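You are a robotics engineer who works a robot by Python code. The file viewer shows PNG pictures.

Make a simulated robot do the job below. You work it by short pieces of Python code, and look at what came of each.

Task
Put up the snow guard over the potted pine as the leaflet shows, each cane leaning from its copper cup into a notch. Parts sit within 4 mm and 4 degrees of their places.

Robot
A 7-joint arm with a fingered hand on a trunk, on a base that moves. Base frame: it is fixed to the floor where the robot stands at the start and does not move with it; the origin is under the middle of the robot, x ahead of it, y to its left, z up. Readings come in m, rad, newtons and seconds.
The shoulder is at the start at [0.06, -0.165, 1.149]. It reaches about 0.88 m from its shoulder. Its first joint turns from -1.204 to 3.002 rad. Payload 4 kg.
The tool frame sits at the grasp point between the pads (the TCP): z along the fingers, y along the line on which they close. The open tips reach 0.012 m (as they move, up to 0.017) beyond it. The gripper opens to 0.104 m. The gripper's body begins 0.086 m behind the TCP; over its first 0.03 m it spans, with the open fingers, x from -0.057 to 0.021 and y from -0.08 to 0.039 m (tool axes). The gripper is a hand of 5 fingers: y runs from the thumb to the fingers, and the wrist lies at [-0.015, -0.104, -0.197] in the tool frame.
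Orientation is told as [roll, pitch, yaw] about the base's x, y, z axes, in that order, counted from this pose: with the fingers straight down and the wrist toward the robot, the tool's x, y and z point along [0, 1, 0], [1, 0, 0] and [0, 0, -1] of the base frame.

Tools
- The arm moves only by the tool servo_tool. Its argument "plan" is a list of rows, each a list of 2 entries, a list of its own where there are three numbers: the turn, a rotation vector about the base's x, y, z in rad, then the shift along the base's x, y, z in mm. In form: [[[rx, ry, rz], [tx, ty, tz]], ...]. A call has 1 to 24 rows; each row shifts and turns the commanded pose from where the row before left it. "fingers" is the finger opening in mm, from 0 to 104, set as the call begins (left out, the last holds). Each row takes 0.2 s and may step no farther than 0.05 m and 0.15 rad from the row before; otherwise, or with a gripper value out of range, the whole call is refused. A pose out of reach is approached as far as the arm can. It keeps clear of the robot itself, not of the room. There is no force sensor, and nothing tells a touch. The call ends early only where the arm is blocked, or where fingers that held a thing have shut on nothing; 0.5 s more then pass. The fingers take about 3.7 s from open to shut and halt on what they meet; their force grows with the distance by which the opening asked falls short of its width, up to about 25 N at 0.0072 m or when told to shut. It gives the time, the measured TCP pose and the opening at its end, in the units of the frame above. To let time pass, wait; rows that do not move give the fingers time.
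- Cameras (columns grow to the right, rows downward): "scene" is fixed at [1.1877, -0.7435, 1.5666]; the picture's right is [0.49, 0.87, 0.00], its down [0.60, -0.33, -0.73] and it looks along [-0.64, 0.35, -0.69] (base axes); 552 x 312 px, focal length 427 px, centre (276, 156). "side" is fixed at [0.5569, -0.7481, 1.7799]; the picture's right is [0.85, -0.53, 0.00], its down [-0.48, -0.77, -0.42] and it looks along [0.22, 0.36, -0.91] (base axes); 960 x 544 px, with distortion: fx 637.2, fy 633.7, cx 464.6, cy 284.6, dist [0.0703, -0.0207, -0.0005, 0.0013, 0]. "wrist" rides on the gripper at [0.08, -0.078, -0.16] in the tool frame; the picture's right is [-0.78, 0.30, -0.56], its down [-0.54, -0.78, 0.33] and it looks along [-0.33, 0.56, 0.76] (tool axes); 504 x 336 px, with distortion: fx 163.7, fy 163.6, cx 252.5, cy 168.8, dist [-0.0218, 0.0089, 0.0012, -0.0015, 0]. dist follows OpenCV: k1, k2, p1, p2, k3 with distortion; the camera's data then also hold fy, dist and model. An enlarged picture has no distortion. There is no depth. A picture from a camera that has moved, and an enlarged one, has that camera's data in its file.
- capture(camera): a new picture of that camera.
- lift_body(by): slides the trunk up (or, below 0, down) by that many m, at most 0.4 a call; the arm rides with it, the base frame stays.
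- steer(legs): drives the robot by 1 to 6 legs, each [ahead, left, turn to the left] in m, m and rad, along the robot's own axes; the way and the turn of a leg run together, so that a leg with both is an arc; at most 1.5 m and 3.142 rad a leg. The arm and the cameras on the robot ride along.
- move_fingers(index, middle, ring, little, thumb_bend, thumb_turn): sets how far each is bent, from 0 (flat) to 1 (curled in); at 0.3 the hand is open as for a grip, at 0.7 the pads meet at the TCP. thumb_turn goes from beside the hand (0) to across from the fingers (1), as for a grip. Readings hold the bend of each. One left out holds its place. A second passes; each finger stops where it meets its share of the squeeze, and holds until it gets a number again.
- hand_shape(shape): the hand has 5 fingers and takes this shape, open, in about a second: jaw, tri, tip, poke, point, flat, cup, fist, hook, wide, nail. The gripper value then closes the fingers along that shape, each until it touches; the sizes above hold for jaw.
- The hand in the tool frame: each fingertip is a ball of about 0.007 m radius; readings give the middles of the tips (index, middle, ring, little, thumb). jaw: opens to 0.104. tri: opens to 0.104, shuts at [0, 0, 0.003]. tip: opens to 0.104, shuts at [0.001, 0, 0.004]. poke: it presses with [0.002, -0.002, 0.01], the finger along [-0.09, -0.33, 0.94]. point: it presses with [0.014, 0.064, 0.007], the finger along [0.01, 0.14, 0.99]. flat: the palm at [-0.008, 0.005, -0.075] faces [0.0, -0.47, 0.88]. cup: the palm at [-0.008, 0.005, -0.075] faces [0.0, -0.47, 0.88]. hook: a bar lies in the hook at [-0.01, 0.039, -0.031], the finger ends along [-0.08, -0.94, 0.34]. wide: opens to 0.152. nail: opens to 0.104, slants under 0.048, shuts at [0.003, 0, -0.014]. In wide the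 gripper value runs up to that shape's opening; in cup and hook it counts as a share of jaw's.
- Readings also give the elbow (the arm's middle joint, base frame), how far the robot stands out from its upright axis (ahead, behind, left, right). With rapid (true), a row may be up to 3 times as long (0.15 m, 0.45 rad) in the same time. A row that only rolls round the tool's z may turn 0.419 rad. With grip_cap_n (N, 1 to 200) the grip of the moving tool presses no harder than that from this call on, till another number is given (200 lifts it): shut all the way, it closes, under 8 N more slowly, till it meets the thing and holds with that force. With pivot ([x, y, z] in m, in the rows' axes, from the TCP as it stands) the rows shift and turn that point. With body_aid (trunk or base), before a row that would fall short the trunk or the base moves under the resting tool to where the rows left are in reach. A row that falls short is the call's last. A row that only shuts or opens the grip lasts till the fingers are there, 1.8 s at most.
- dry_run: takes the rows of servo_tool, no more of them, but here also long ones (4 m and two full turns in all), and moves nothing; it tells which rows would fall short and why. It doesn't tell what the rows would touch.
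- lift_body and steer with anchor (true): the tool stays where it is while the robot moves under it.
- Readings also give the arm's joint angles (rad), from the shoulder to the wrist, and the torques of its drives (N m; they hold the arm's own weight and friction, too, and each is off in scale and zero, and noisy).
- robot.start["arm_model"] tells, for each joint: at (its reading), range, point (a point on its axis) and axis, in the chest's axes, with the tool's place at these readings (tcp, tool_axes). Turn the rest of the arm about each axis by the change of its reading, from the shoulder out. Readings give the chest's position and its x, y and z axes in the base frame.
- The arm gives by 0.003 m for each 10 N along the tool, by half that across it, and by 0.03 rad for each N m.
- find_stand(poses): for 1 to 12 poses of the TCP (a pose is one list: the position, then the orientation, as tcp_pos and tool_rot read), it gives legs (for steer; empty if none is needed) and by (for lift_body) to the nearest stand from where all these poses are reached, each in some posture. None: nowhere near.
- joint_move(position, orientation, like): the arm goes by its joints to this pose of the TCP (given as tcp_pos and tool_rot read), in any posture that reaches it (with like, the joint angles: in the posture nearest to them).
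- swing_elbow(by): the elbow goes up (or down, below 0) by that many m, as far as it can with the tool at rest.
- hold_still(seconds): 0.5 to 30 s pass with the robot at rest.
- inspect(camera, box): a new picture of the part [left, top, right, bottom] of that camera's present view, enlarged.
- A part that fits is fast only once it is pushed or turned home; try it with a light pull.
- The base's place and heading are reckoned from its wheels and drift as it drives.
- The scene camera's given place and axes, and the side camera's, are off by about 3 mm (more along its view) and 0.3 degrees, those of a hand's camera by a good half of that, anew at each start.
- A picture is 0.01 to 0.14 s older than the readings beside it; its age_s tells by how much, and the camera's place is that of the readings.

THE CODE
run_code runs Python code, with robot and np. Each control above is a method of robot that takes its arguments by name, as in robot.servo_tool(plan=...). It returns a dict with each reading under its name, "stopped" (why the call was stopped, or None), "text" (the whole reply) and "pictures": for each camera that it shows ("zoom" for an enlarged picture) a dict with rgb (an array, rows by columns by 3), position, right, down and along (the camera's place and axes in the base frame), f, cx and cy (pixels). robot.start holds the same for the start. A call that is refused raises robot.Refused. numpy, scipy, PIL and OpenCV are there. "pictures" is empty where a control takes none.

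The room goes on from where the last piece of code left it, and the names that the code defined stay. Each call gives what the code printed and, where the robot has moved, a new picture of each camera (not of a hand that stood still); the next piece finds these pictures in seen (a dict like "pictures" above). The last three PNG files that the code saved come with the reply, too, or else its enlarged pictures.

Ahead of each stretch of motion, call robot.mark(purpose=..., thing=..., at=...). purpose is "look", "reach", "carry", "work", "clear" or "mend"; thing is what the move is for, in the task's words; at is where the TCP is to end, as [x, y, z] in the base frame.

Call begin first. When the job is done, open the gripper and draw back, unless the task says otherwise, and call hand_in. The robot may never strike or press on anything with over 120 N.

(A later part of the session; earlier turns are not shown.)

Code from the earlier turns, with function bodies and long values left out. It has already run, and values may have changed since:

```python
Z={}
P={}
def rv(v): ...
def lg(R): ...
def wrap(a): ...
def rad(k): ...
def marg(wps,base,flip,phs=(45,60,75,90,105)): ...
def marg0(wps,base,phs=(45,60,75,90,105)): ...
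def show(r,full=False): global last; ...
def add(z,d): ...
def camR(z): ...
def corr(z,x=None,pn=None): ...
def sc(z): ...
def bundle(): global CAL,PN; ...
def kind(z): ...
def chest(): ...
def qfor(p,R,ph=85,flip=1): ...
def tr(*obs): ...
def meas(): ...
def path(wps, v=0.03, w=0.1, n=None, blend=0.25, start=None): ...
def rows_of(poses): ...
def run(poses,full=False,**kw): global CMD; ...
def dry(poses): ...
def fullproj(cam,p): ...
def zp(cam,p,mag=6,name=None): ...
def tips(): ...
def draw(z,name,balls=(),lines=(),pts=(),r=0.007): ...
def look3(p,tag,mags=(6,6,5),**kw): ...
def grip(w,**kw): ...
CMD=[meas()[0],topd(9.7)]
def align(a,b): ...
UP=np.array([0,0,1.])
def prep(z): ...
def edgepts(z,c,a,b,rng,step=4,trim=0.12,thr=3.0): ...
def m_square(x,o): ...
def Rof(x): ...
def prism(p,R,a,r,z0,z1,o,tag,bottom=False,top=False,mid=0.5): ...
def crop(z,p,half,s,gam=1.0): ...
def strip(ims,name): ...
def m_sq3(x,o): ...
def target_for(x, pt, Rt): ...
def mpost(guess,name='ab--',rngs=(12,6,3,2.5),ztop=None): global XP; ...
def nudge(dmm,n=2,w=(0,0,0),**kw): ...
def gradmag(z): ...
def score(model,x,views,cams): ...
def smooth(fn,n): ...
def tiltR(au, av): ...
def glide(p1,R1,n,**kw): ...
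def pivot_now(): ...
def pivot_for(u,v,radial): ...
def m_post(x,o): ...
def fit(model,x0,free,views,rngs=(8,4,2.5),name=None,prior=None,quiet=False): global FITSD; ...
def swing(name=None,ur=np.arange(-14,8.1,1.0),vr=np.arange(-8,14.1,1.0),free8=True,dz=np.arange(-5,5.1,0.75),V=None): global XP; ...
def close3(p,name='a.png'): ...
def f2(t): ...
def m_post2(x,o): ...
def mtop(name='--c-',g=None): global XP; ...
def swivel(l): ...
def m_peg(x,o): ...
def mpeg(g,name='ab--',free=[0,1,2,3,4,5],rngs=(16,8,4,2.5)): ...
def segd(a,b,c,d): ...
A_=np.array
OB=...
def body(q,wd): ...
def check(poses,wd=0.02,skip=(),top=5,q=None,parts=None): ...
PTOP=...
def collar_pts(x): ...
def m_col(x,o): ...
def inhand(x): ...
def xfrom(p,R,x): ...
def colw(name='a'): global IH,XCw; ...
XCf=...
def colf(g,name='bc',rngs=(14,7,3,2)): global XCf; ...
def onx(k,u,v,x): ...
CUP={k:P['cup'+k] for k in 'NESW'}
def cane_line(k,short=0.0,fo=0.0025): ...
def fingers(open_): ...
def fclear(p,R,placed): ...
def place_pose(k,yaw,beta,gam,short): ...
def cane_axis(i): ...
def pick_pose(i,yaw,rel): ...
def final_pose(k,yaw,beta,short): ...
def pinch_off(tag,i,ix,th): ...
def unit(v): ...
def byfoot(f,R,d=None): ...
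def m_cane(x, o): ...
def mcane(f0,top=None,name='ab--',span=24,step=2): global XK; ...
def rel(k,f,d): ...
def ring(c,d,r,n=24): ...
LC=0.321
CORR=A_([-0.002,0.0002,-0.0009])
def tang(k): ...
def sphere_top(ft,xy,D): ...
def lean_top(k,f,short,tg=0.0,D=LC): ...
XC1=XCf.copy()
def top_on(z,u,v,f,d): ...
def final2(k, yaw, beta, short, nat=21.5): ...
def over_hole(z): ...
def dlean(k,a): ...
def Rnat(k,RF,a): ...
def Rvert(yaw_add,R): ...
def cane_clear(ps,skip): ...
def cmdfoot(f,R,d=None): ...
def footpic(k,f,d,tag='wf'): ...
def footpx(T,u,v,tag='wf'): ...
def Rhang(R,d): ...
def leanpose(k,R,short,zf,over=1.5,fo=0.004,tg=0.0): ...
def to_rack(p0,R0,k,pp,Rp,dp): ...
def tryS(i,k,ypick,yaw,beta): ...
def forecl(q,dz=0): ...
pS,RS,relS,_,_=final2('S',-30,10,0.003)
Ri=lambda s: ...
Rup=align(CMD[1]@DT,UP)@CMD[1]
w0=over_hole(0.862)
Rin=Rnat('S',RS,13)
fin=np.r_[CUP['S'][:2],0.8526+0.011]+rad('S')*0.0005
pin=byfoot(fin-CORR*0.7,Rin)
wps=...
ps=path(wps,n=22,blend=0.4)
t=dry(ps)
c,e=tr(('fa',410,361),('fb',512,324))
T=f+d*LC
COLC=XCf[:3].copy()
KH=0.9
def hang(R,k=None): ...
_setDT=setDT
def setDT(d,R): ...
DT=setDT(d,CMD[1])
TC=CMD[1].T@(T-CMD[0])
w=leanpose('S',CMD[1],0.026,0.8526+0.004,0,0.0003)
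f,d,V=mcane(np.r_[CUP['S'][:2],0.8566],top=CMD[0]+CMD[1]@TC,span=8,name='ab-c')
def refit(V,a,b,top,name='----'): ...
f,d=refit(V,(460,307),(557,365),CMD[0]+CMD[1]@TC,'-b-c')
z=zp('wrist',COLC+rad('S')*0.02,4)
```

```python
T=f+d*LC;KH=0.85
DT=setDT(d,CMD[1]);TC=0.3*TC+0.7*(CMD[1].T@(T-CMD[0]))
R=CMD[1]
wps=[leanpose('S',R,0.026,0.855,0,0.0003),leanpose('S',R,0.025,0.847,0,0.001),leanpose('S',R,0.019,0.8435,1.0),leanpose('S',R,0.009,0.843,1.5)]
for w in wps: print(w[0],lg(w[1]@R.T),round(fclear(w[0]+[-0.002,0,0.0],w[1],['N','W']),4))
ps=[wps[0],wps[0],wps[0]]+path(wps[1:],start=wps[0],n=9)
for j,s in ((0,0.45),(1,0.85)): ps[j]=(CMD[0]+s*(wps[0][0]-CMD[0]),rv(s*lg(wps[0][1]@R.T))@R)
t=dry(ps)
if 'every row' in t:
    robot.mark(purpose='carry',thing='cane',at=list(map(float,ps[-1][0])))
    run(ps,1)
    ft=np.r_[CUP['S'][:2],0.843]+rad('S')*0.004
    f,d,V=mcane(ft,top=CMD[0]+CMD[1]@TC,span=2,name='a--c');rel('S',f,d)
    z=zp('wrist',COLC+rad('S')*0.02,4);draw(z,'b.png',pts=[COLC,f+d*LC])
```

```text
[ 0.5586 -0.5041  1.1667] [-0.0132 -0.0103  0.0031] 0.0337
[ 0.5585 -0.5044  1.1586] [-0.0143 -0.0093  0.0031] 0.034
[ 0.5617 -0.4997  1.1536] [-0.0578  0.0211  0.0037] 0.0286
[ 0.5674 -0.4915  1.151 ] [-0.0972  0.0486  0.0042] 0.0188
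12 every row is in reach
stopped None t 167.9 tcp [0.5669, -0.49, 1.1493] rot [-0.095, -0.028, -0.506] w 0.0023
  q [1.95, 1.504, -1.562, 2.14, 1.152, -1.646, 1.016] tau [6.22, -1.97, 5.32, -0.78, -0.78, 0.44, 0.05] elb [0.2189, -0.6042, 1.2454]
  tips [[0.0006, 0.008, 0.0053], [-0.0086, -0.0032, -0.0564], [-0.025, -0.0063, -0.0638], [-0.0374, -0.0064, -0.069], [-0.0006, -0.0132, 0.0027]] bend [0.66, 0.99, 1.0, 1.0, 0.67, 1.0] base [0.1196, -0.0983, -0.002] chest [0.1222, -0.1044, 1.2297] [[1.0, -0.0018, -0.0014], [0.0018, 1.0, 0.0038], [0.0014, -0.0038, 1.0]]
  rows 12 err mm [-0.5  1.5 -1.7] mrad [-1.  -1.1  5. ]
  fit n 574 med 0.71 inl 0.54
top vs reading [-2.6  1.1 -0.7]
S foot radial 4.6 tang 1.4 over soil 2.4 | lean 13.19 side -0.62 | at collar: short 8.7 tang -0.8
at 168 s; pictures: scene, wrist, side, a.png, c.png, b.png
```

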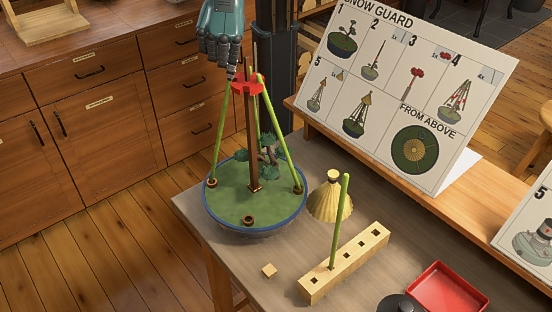

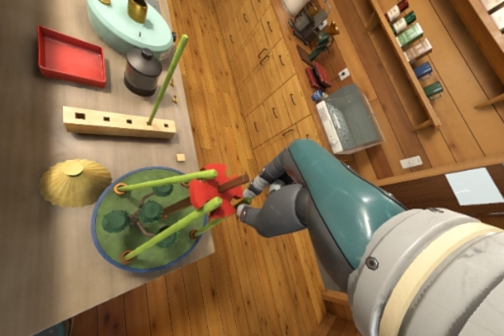

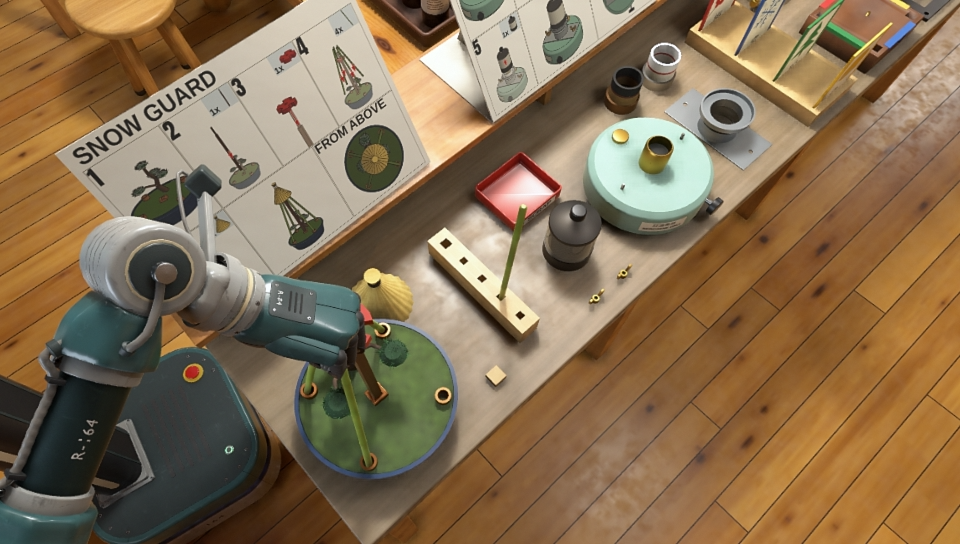

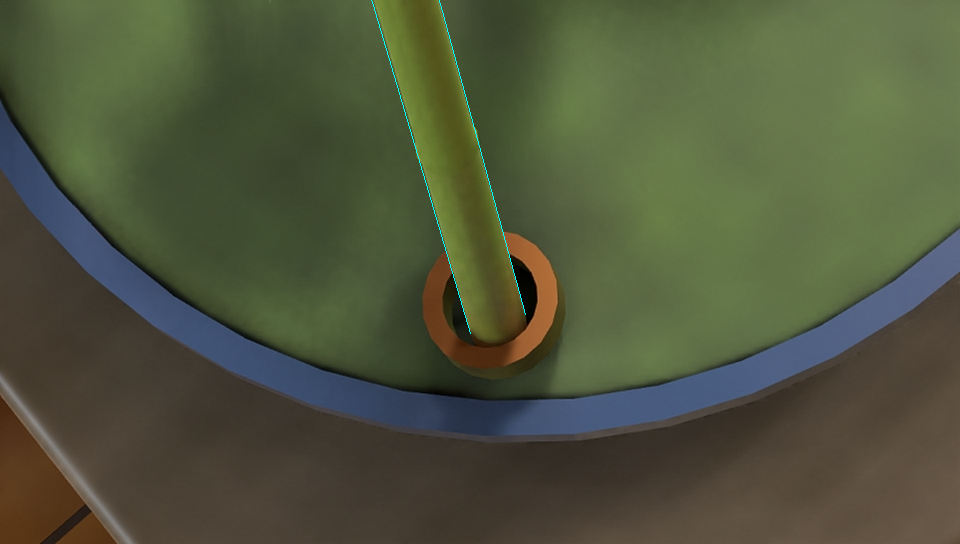

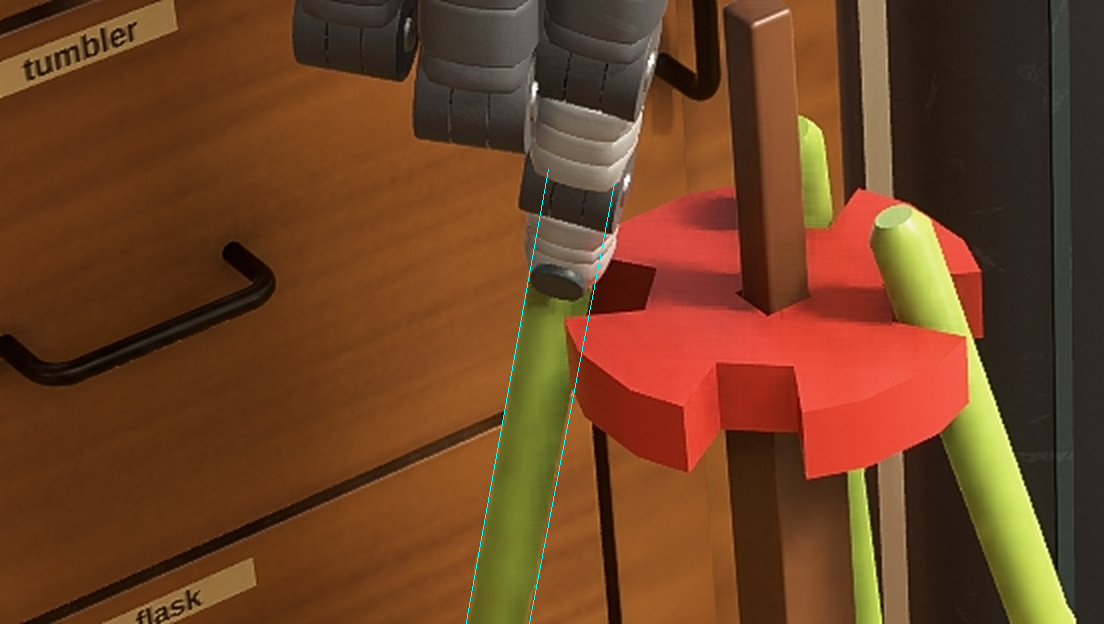

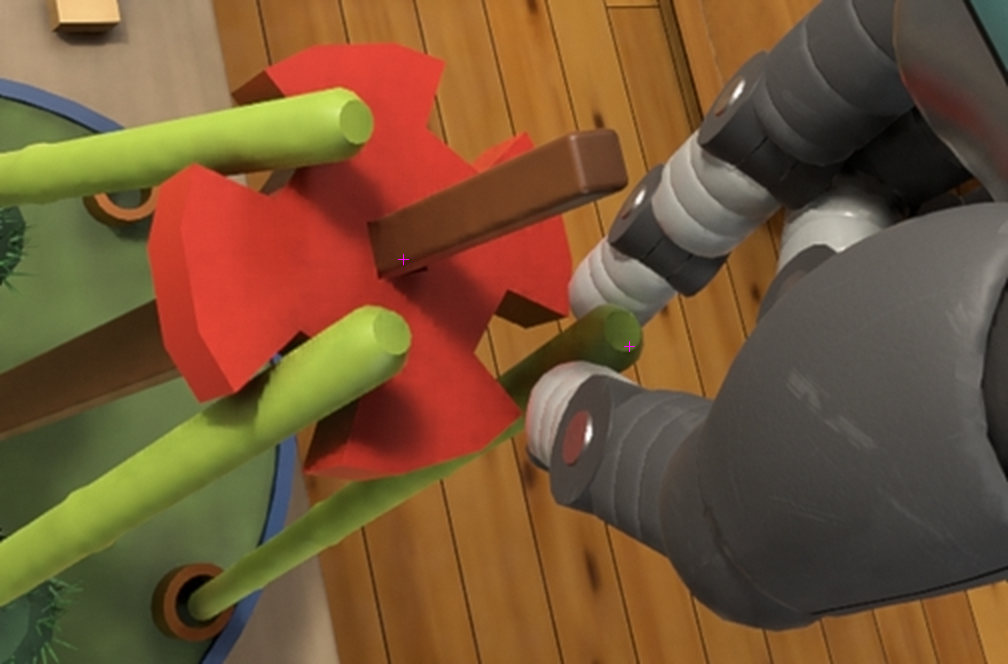

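```python
T=f+d*LC-d*0.0007;TC=CMD[1].T@(T-CMD[0])
w=leanpose('S',CMD[1],0.003,0.8403,1.0)
print(w[0]-CMD[0],fclear(w[0],w[1],['N','W']))
robot.mark(purpose='carry',thing='cane',at=list(map(float,w[0])))
glide(w[0],w[1],3)
f,d,V=mcane(f-[0,0,0.003],top=CMD[0]+CMD[1]@TC,span=2,name='a--c');rel('S',f,d)
z=zp('wrist',COLC+rad('S')*0.02,4);draw(z,'b.png',pts=[COLC,f+d*LC])
V2=colf(XCf,name='--')
```

```text
[ 0.0038  0.0037 -0.0035] 0.012174807773115824
stopped None t 168.8 tcp [0.569, -0.4867, 1.146] rot [-0.103, -0.026, -0.505] w 0.0023
  q [1.939, 1.487, -1.567, 2.136, 1.141, -1.648, 1.028] tau [6.85, -1.69, 5.55, -0.82, -0.71, 0.45, 0.06] elb [0.2237, -0.6032, 1.2468]
  rows 3 err mm [-2.2  1.1 -1.5] mrad [ 1.5 -1.5  5.9]
  fit n 551 med 0.75 inl 0.54
top vs reading [-1.8  0.2 -0.5]
S foot radial 4.5 tang 2.0 over soil -0.1 | lean 14.12 side -0.52 | at collar: short 3.0 tang 0.3
  fit n 262 med 0.38 inl 0.72
off peg top [ -2.65  -3.15 -48.94] [ 0.42 -0.42 10.46]
at 169 s; pictures: scene, wrist, side, a.png, c.png, b.png
```

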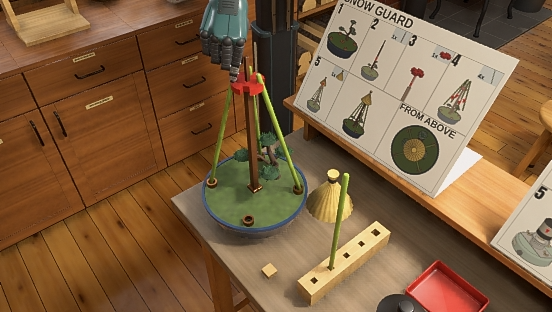

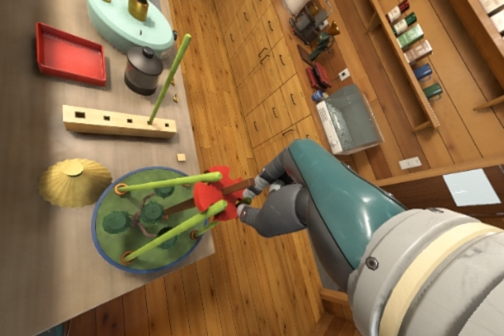

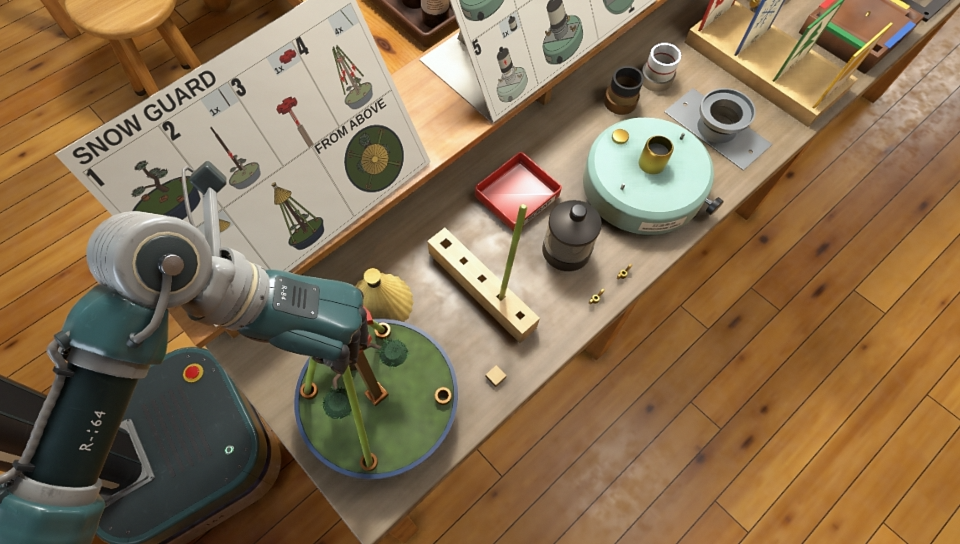

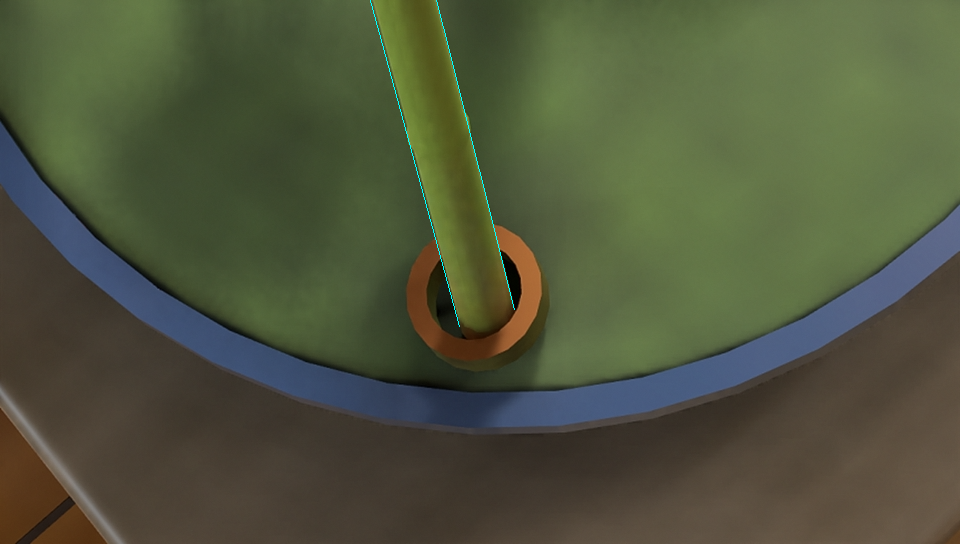

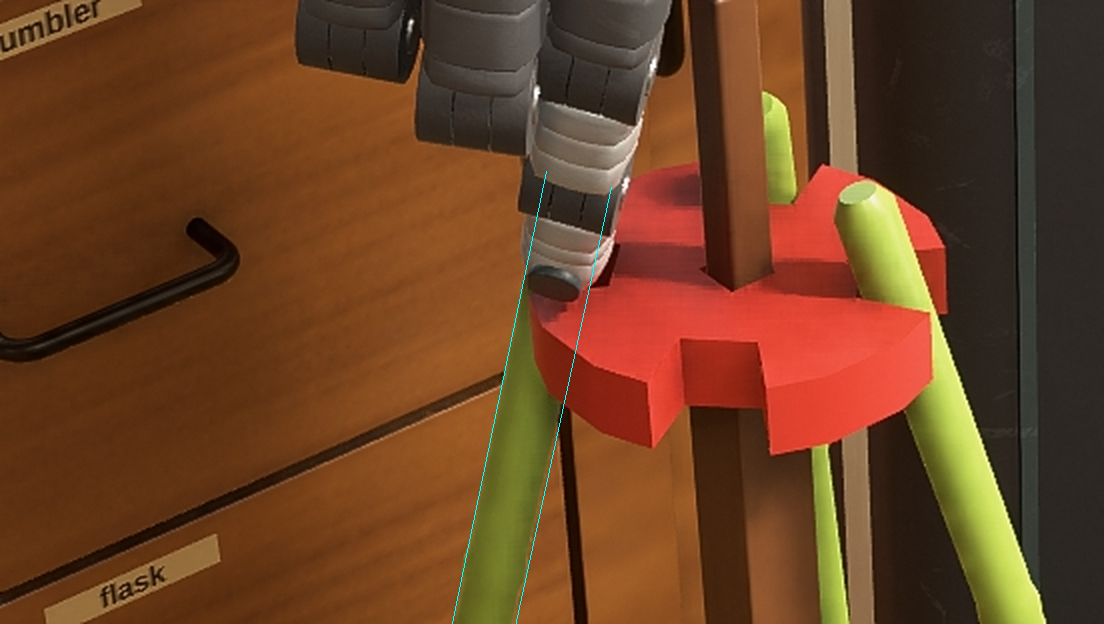

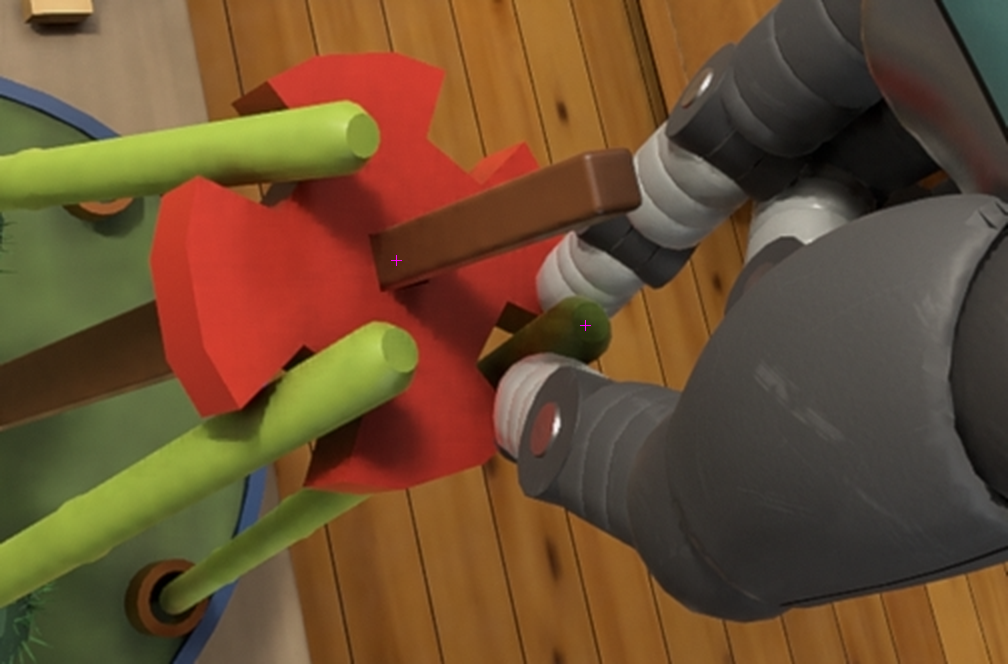

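```python
p0,R0=CMD[0].copy(),CMD[1].copy()
robot.mark(purpose='clear',thing='cane',at=list(map(float,p0+[0,0,0.004])))
run([(p0+[0,0,z],R0) for z in (0.0001,0.0003,0.0012,0.004)],1,fingers=22)
V2=colf(XCf,name='--');COLC=XCf[:3].copy()
fS,dS=cane_line('S',0,0.004);OB['c4']=(fS,fS+dS*LC,0.005)
f,d,V=mcane(f,top=fS+dS*LC-[0,0,0.0015],span=2,name='a--c');rel('S',f,d)
z=zp('wrist',COLC+rad('S')*0.02,4);draw(z,'b.png')
p0,R0=CMD[0].copy(),CMD[1].copy()
pE,RE,relE,_,_=final2('E',54,10,0.003);print(relE)
pp,Rp,dp=pick_pose(3,0,relE);pp=pp+[0.0025,-0.001,-0.0004]
Ri=lambda s:rv(s*lg(Rp@R0.T))@R0
wps=[(p0+rad('S')*0.006+[0,0,0.035],R0),(A_([0.63,-0.505,1.215]),Ri(0.3)),(pp+dp*0.06,Rp),(pp,Rp)]
ps=path(wps,v=0.025,w=0.1,blend=0.4)
print([round(float(fclear(p,R,['N','W'])),4) for p,R in ps[:8]])
q=check(ps[2:],skip=('c3',))
Ru=align(dp,UP)@Rp
t=dry(ps+[(np.r_[P['c3b'][:2],1.18],Ru),(pE+rad('E')*0.024+[0,0,0.03],align(dlean('E',21.5),dlean('E',12))@RE),(pE,RE)])
```

```text
stopped None t 170.9 tcp [0.5698, -0.4872, 1.1503] rot [-0.103, -0.026, -0.505] w 0.0205
  q [1.944, 1.482, -1.559, 2.129, 1.148, -1.656, 1.021] tau [6.92, -2.01, 5.62, -1.37, -0.66, 0.4, 0.0] elb [0.229, -0.5995, 1.2482]
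  tips [[-0.0003, 0.0173, 0.0036], [-0.0075, -0.0045, -0.0472], [-0.0245, -0.0067, -0.0554], [-0.0367, -0.0078, -0.0622], [0.0003, -0.0191, 0.0029]] bend [0.61, 0.93, 0.95, 0.96, 0.62, 1.0] base [0.1196, -0.0983, -0.002] chest [0.1223, -0.1044, 1.2297] [[1.0, -0.0018, -0.0014], [0.0018, 1.0, 0.0038], [0.0014, -0.0038, 1.0]]
  rows 4 err mm [-1.4  0.6 -1.2] mrad [ 1.5 -1.5  5.9]
  fit n 230 med 0.39 inl 0.75
off peg top [ -2.01  -1.01 -51.52] [ 0.35  0.7  10.73]
  fit n 554 med 0.85 inl 0.49
top vs reading [ 1.6 -2.6 -0.8]
S foot radial 4.6 tang 2.0 over soil -0.6 | lean 15.20 side 0.09 | at collar: short -0.1 tang 4.3
11.494276163771799
[0.0155, 0.0182, 0.018, 0.0253, 0.0404, 0.0546, 0.0658, 0.0808]
ik fails at 12
ik fails at 13
ik fails at 14
rows 16 margin (0.02, 4, 12) q end [ 1.62  0.55 -1.41  0.2   2.16 -1.36 -0.81] elbow [ 0.481 -0.426  1.248]
[((0.008, 15), ('fore', 'post')), ((0.011, 0), ('thumb', 'post')), ((0.024, 0), ('index', 'post')), ((0.024, 0), ('thumb', 'c4')), ((0.027, 0), ('thumb', 'collar'))]
21 every row is in reach
at 171 s; pictures: scene, wrist, side, a.png, c.png, b.png
```

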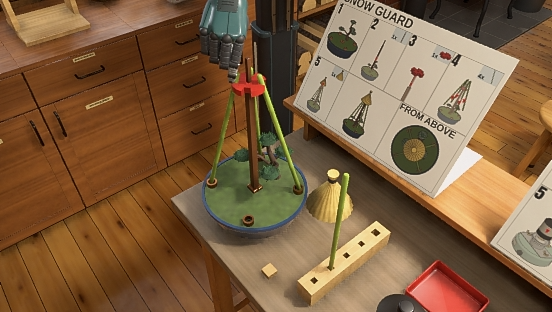

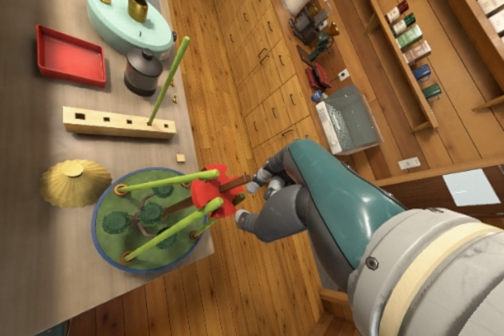

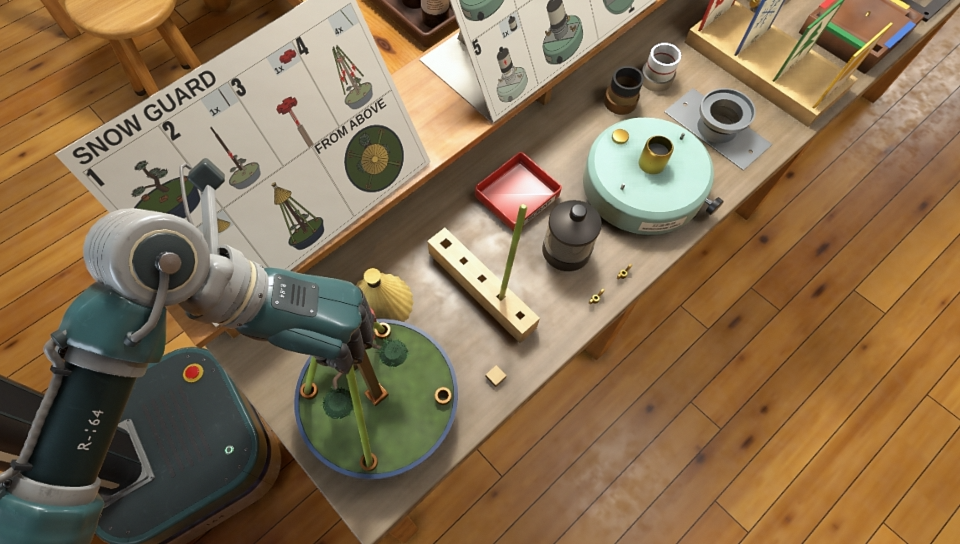

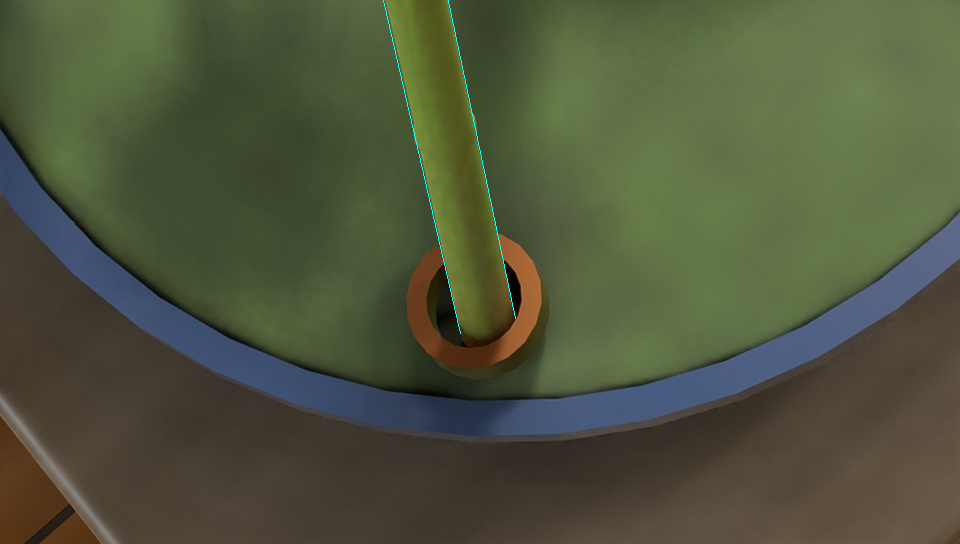

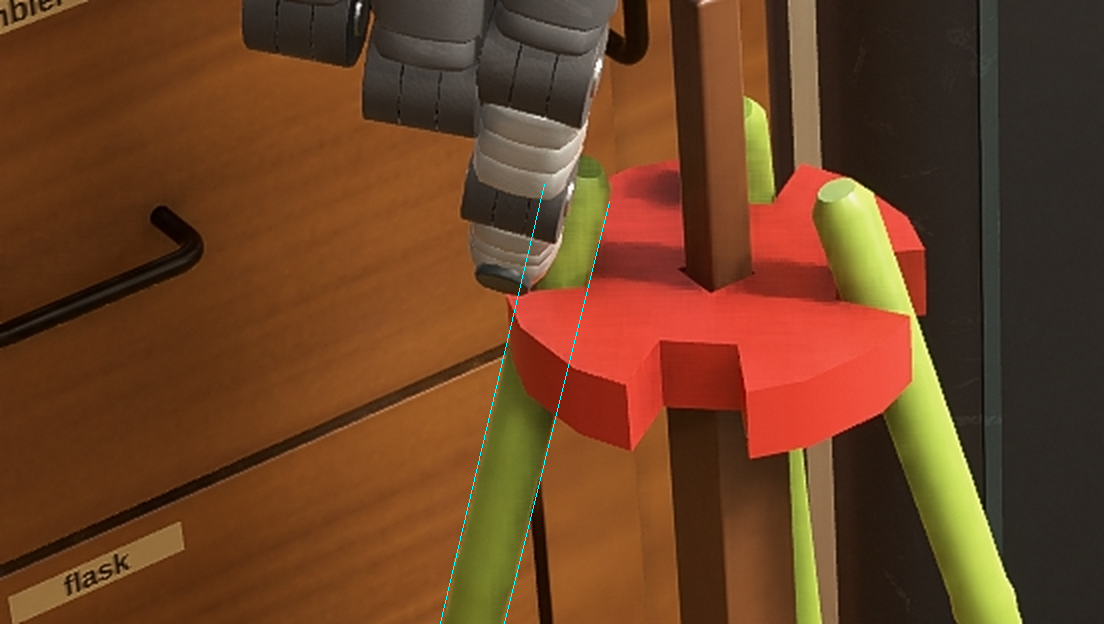

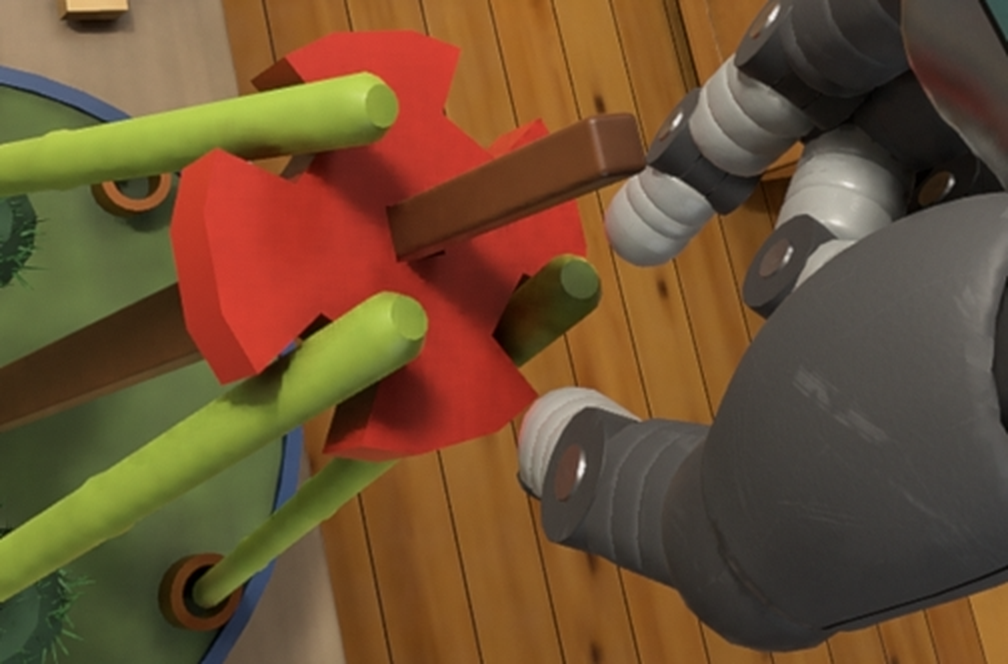

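```python
pp,Rp,dp=pick_pose(3,-15,relE);pp=pp+[0.0028,-0.0008,-0.0004]
Ri=lambda s:rv(s*lg(Rp@R0.T))@R0
wps=[(p0+rad('S')*0.006+[0,0,0.04],R0),(A_([0.63,-0.51,1.22]),Ri(0.3)),(pp+dp*0.055,Rp),(pp,Rp)]
ps=path(wps,v=0.025,w=0.1,blend=0.4)
q=check(ps[2:],skip=('c3',));t=dry(ps)
if 'every row' in t:
    robot.mark(purpose='reach',thing='cane',at=list(map(float,pp)))
    run(ps,1)
    look3(P['c3top'],'p3',mags=(0,7,6),balls=tips()[[0,4]],pts=[P['c3top']])
    V2=colf(XC1,name='a-');COLC=XCf[:3].copy()
    p,R=meas();y=R[:,1];l=unit(np.cross(y,-dp));T=P['c3top']
    for n,q in zip(('index','thumb'),tips()[[0,4]]): print(n,'lateral %.1f along y %.1f below top %.1f'%((q-T)@l*1000,(q-T)@y*1000,-(q-T)@dp*1000))
    q=p+R@A_([0.0005,-0.001,0.003]);print('shut lateral %.1f below %.1f'%((q-T)@l*1000,-(q-T)@dp*1000))
```

```text
rows 16 margin (0.57, 6, 0) q end [ 1.6   0.82 -1.47  0.79  1.99 -1.03 -0.29] elbow [ 0.427 -0.5    1.239]
[((0.014, 0), ('thumb', 'post')), ((0.024, 0), ('index', 'post')), ((0.025, 15), ('fore', 'post')), ((0.028, 0), ('thumb', 'c4')), ((0.03, 0), ('thumb', 'collar'))]
18 every row is in reach
stopped None t 175.0 tcp [0.8447, -0.4301, 1.0987] rot [0.217, 0.034, -0.258] w 0.0205
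  q [1.698, 0.85, -1.588, 1.075, 1.471, -1.047, 0.586] tau [17.4, 1.19, 5.78, -0.29, -0.08, 0.93, -0.02] elb [0.4186, -0.5039, 1.2635]
  tips [[-0.0003, 0.0173, 0.0036], [-0.0075, -0.0045, -0.0472], [-0.0245, -0.0067, -0.0554], [-0.0366, -0.0092, -0.0616], [0.0003, -0.0191, 0.0029]] bend [0.61, 0.93, 0.95, 0.96, 0.62, 1.0] base [0.1196, -0.0983, -0.002] chest [0.1252, -0.1033, 1.2292] [[1.0, -0.0018, -0.0031], [0.0018, 1.0, 0.0035], [0.0031, -0.0035, 1.0]]
  rows 18 err mm [-2.1 -0.2 -0.1] mrad [-1.9 -6.2  3.5]
  fit n 354 med 0.26 inl 0.76
off peg top [  1.43  -2.61 -49.02] [ 0.32  0.39 10.45]
index lateral -1.7 along y 18.2 below top 9.6
thumb lateral -1.2 along y -18.2 below top 9.0
shut lateral -1.0 below 9.0
at 175 s; pictures: scene, wrist, side, b.png, c.png, a.png
```

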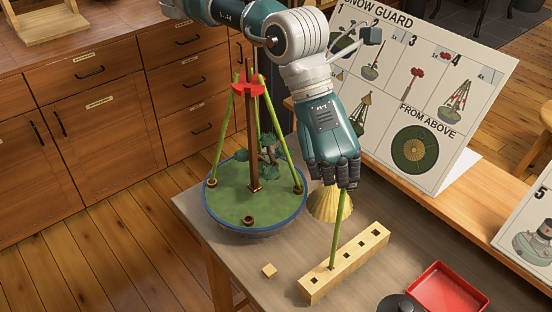

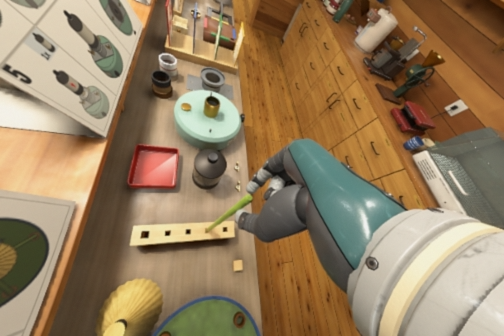

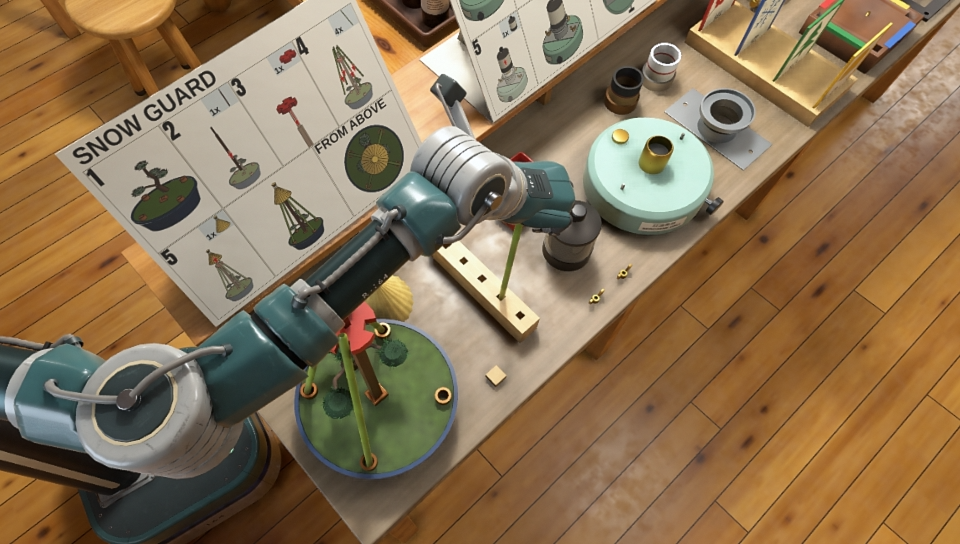

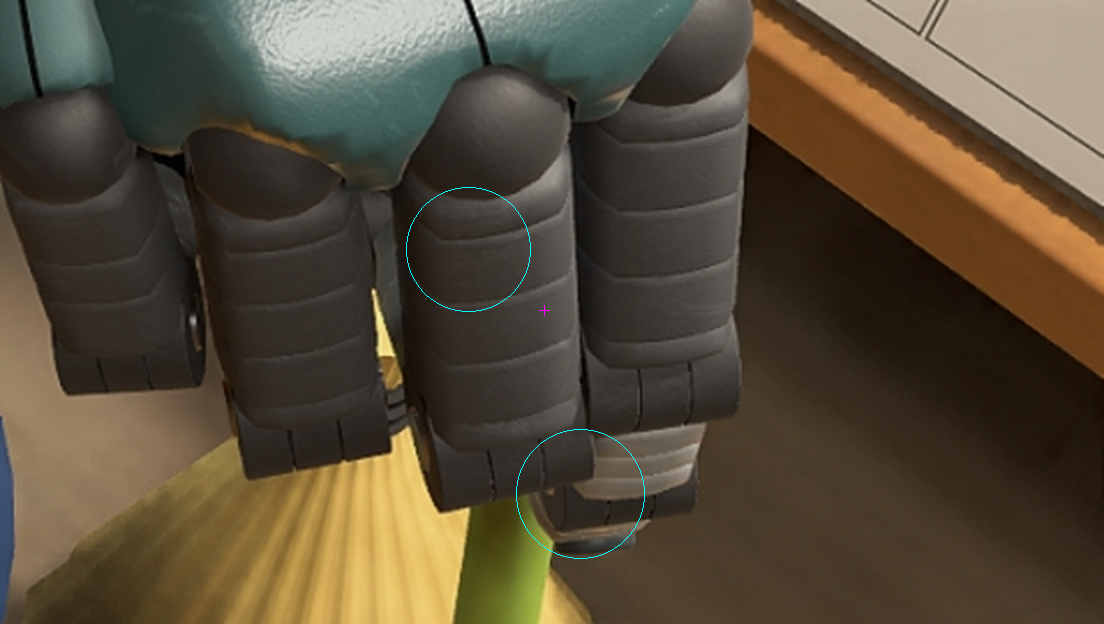

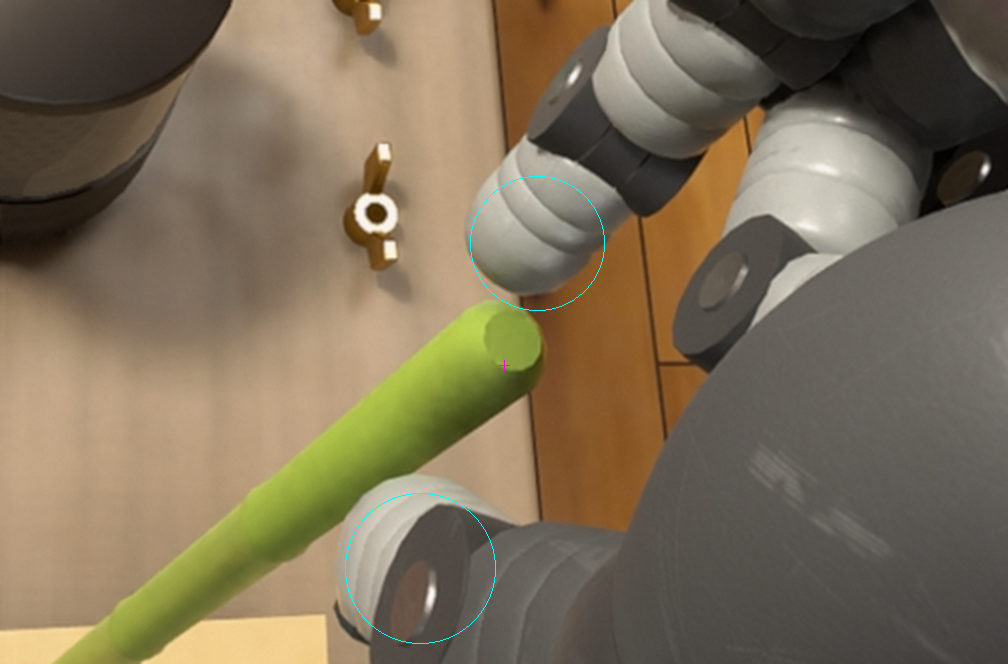

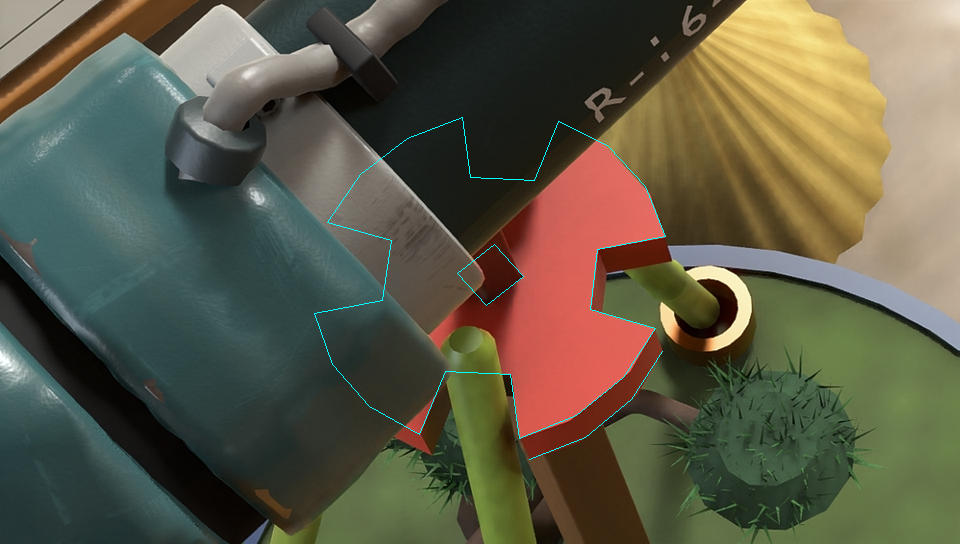

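```python
p1=CMD[0]+l*0.0006+y*0.001
robot.mark(purpose='reach',thing='cane',at=list(map(float,p1)))
run([(p1,CMD[1])]*5,1,fingers=0,grip_cap_n=4.5)
z=zp('wrist',T,5);Z['p3w']=z;draw(z,'c.png',balls=tips()[[0,4]],pts=[T])
z=zp('scene',T-[0,0,0.02],7);draw(z,'b.png',balls=tips()[[0,4]],pts=[T],lines=[(T,T-dp*0.08)])
```

```text
stopped None t 176.4 tcp [0.8465, -0.4294, 1.0977] rot [0.217, 0.034, -0.258] w 0.0022
  q [1.696, 0.846, -1.588, 1.068, 1.473, -1.047, 0.583] tau [18.27, 1.78, 5.63, 0.02, -0.16, 0.84, 0.01] elb [0.4173, -0.5073, 1.2623]
  tips [[0.0017, 0.0105, 0.0041], [-0.0074, -0.0039, -0.0519], [-0.0255, -0.0074, -0.0608], [-0.0359, -0.0077, -0.0659], [0.0008, -0.0101, 0.0034]] bend [0.66, 0.96, 0.98, 0.99, 0.69, 1.0] base [0.1196, -0.0983, -0.002] chest [0.1253, -0.1032, 1.2291] [[1.0, -0.0018, -0.0031], [0.0018, 1.0, 0.0034], [0.0031, -0.0034, 1.0]]
  rows 5 err mm [-1.4  0.2 -1. ] mrad [-1.9 -6.2  3.5]
at 176 s; pictures: scene, wrist, side, c.png, b.png
```

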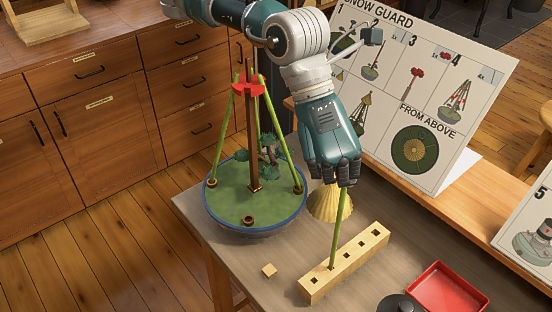

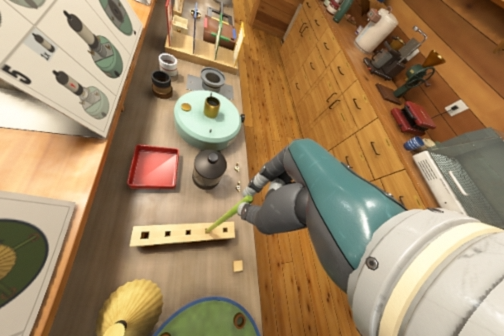

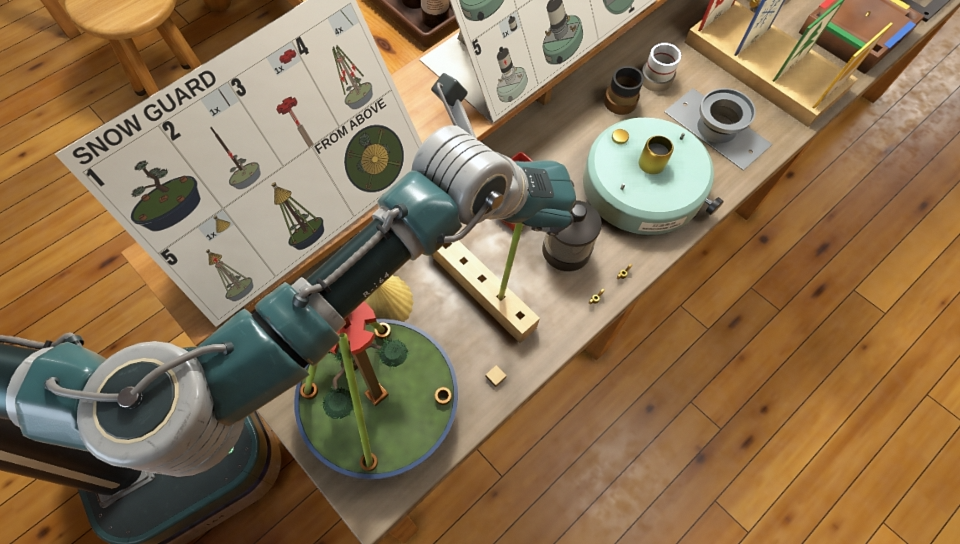

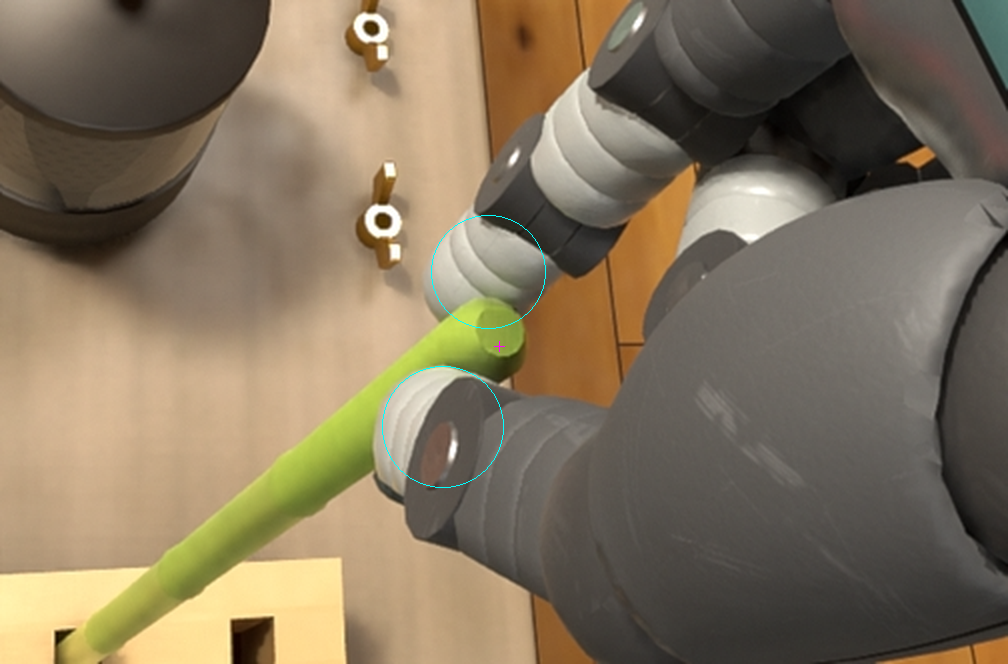

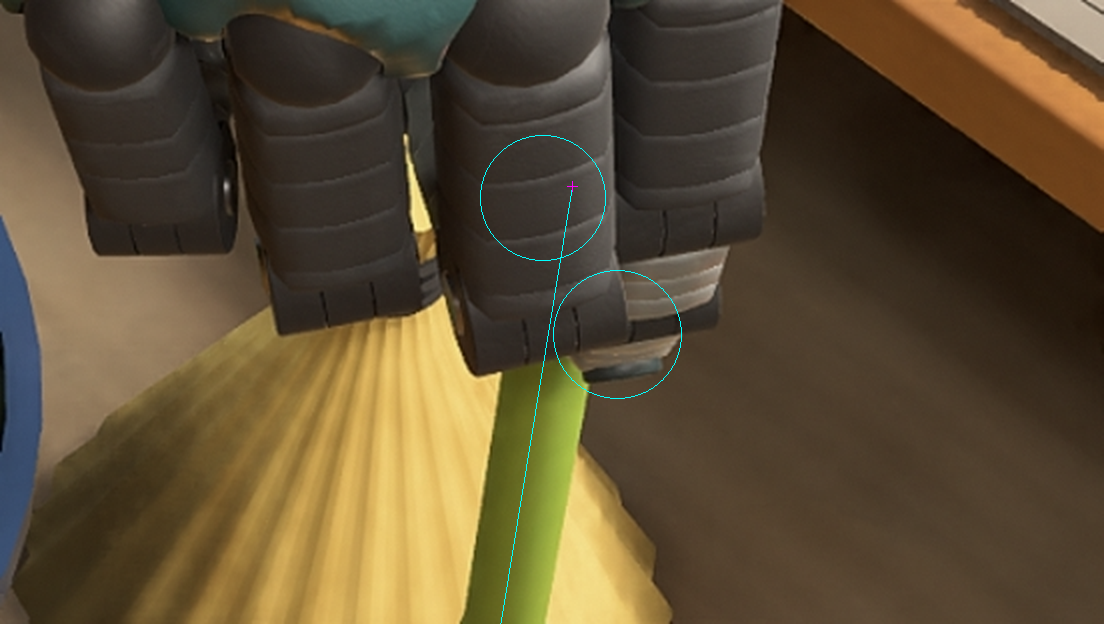

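```python
p,R=meas();T=P['c3top'].copy()
hole=P['c3b'].copy();d=unit(T-hole);TOPT=R.T@(T-p);DT=R.T@d;print(TOPT,DT)
Rup=align(CMD[1]@unit(DT+[0,0.02,0]),UP)@CMD[1];e0=CMD[0]-p
w=over_hole(0.810)
robot.mark(purpose='carry',thing='cane',at=list(map(float,w[0])))
run(path([w],n=4),1)
p,R=meas()
look3(p+R@TOPT,'p3c',mags=(0,5,5),balls=tips()[[0,4]],pts=[p+R@TOPT])
```

```text
[ 0.0024 -0.0025 -0.0068] [ 0.1989  0.0065 -0.98  ]
stopped None t 177.6 tcp [0.8374, -0.4226, 1.1254] rot [0.203, -0.026, -0.258] w 0.0007
  q [1.756, 0.897, -1.618, 1.199, 1.41, -1.038, 0.675] tau [17.53, 1.32, 6.31, -0.08, -0.27, 0.79, 0.07] elb [0.4042, -0.5186, 1.2703]
  tips [[0.0004, 0.0092, 0.0057], [-0.0071, -0.0009, -0.0561], [-0.0249, -0.0051, -0.0627], [-0.0367, -0.0061, -0.0679], [0.0004, -0.0106, 0.0039]] bend [0.66, 0.99, 1.0, 1.0, 0.69, 1.0] base [0.1196, -0.0983, -0.002] chest [0.1251, -0.1032, 1.2297] [[1.0, -0.0018, -0.003], [0.0018, 1.0, 0.0034], [0.003, -0.0034, 1.0]]
  rows 4 err mm [-1.1 -0.2  0.4] mrad [ 2.8 -0.3  3.7]
at 178 s; pictures: scene, wrist, side, b.png, c.png
```

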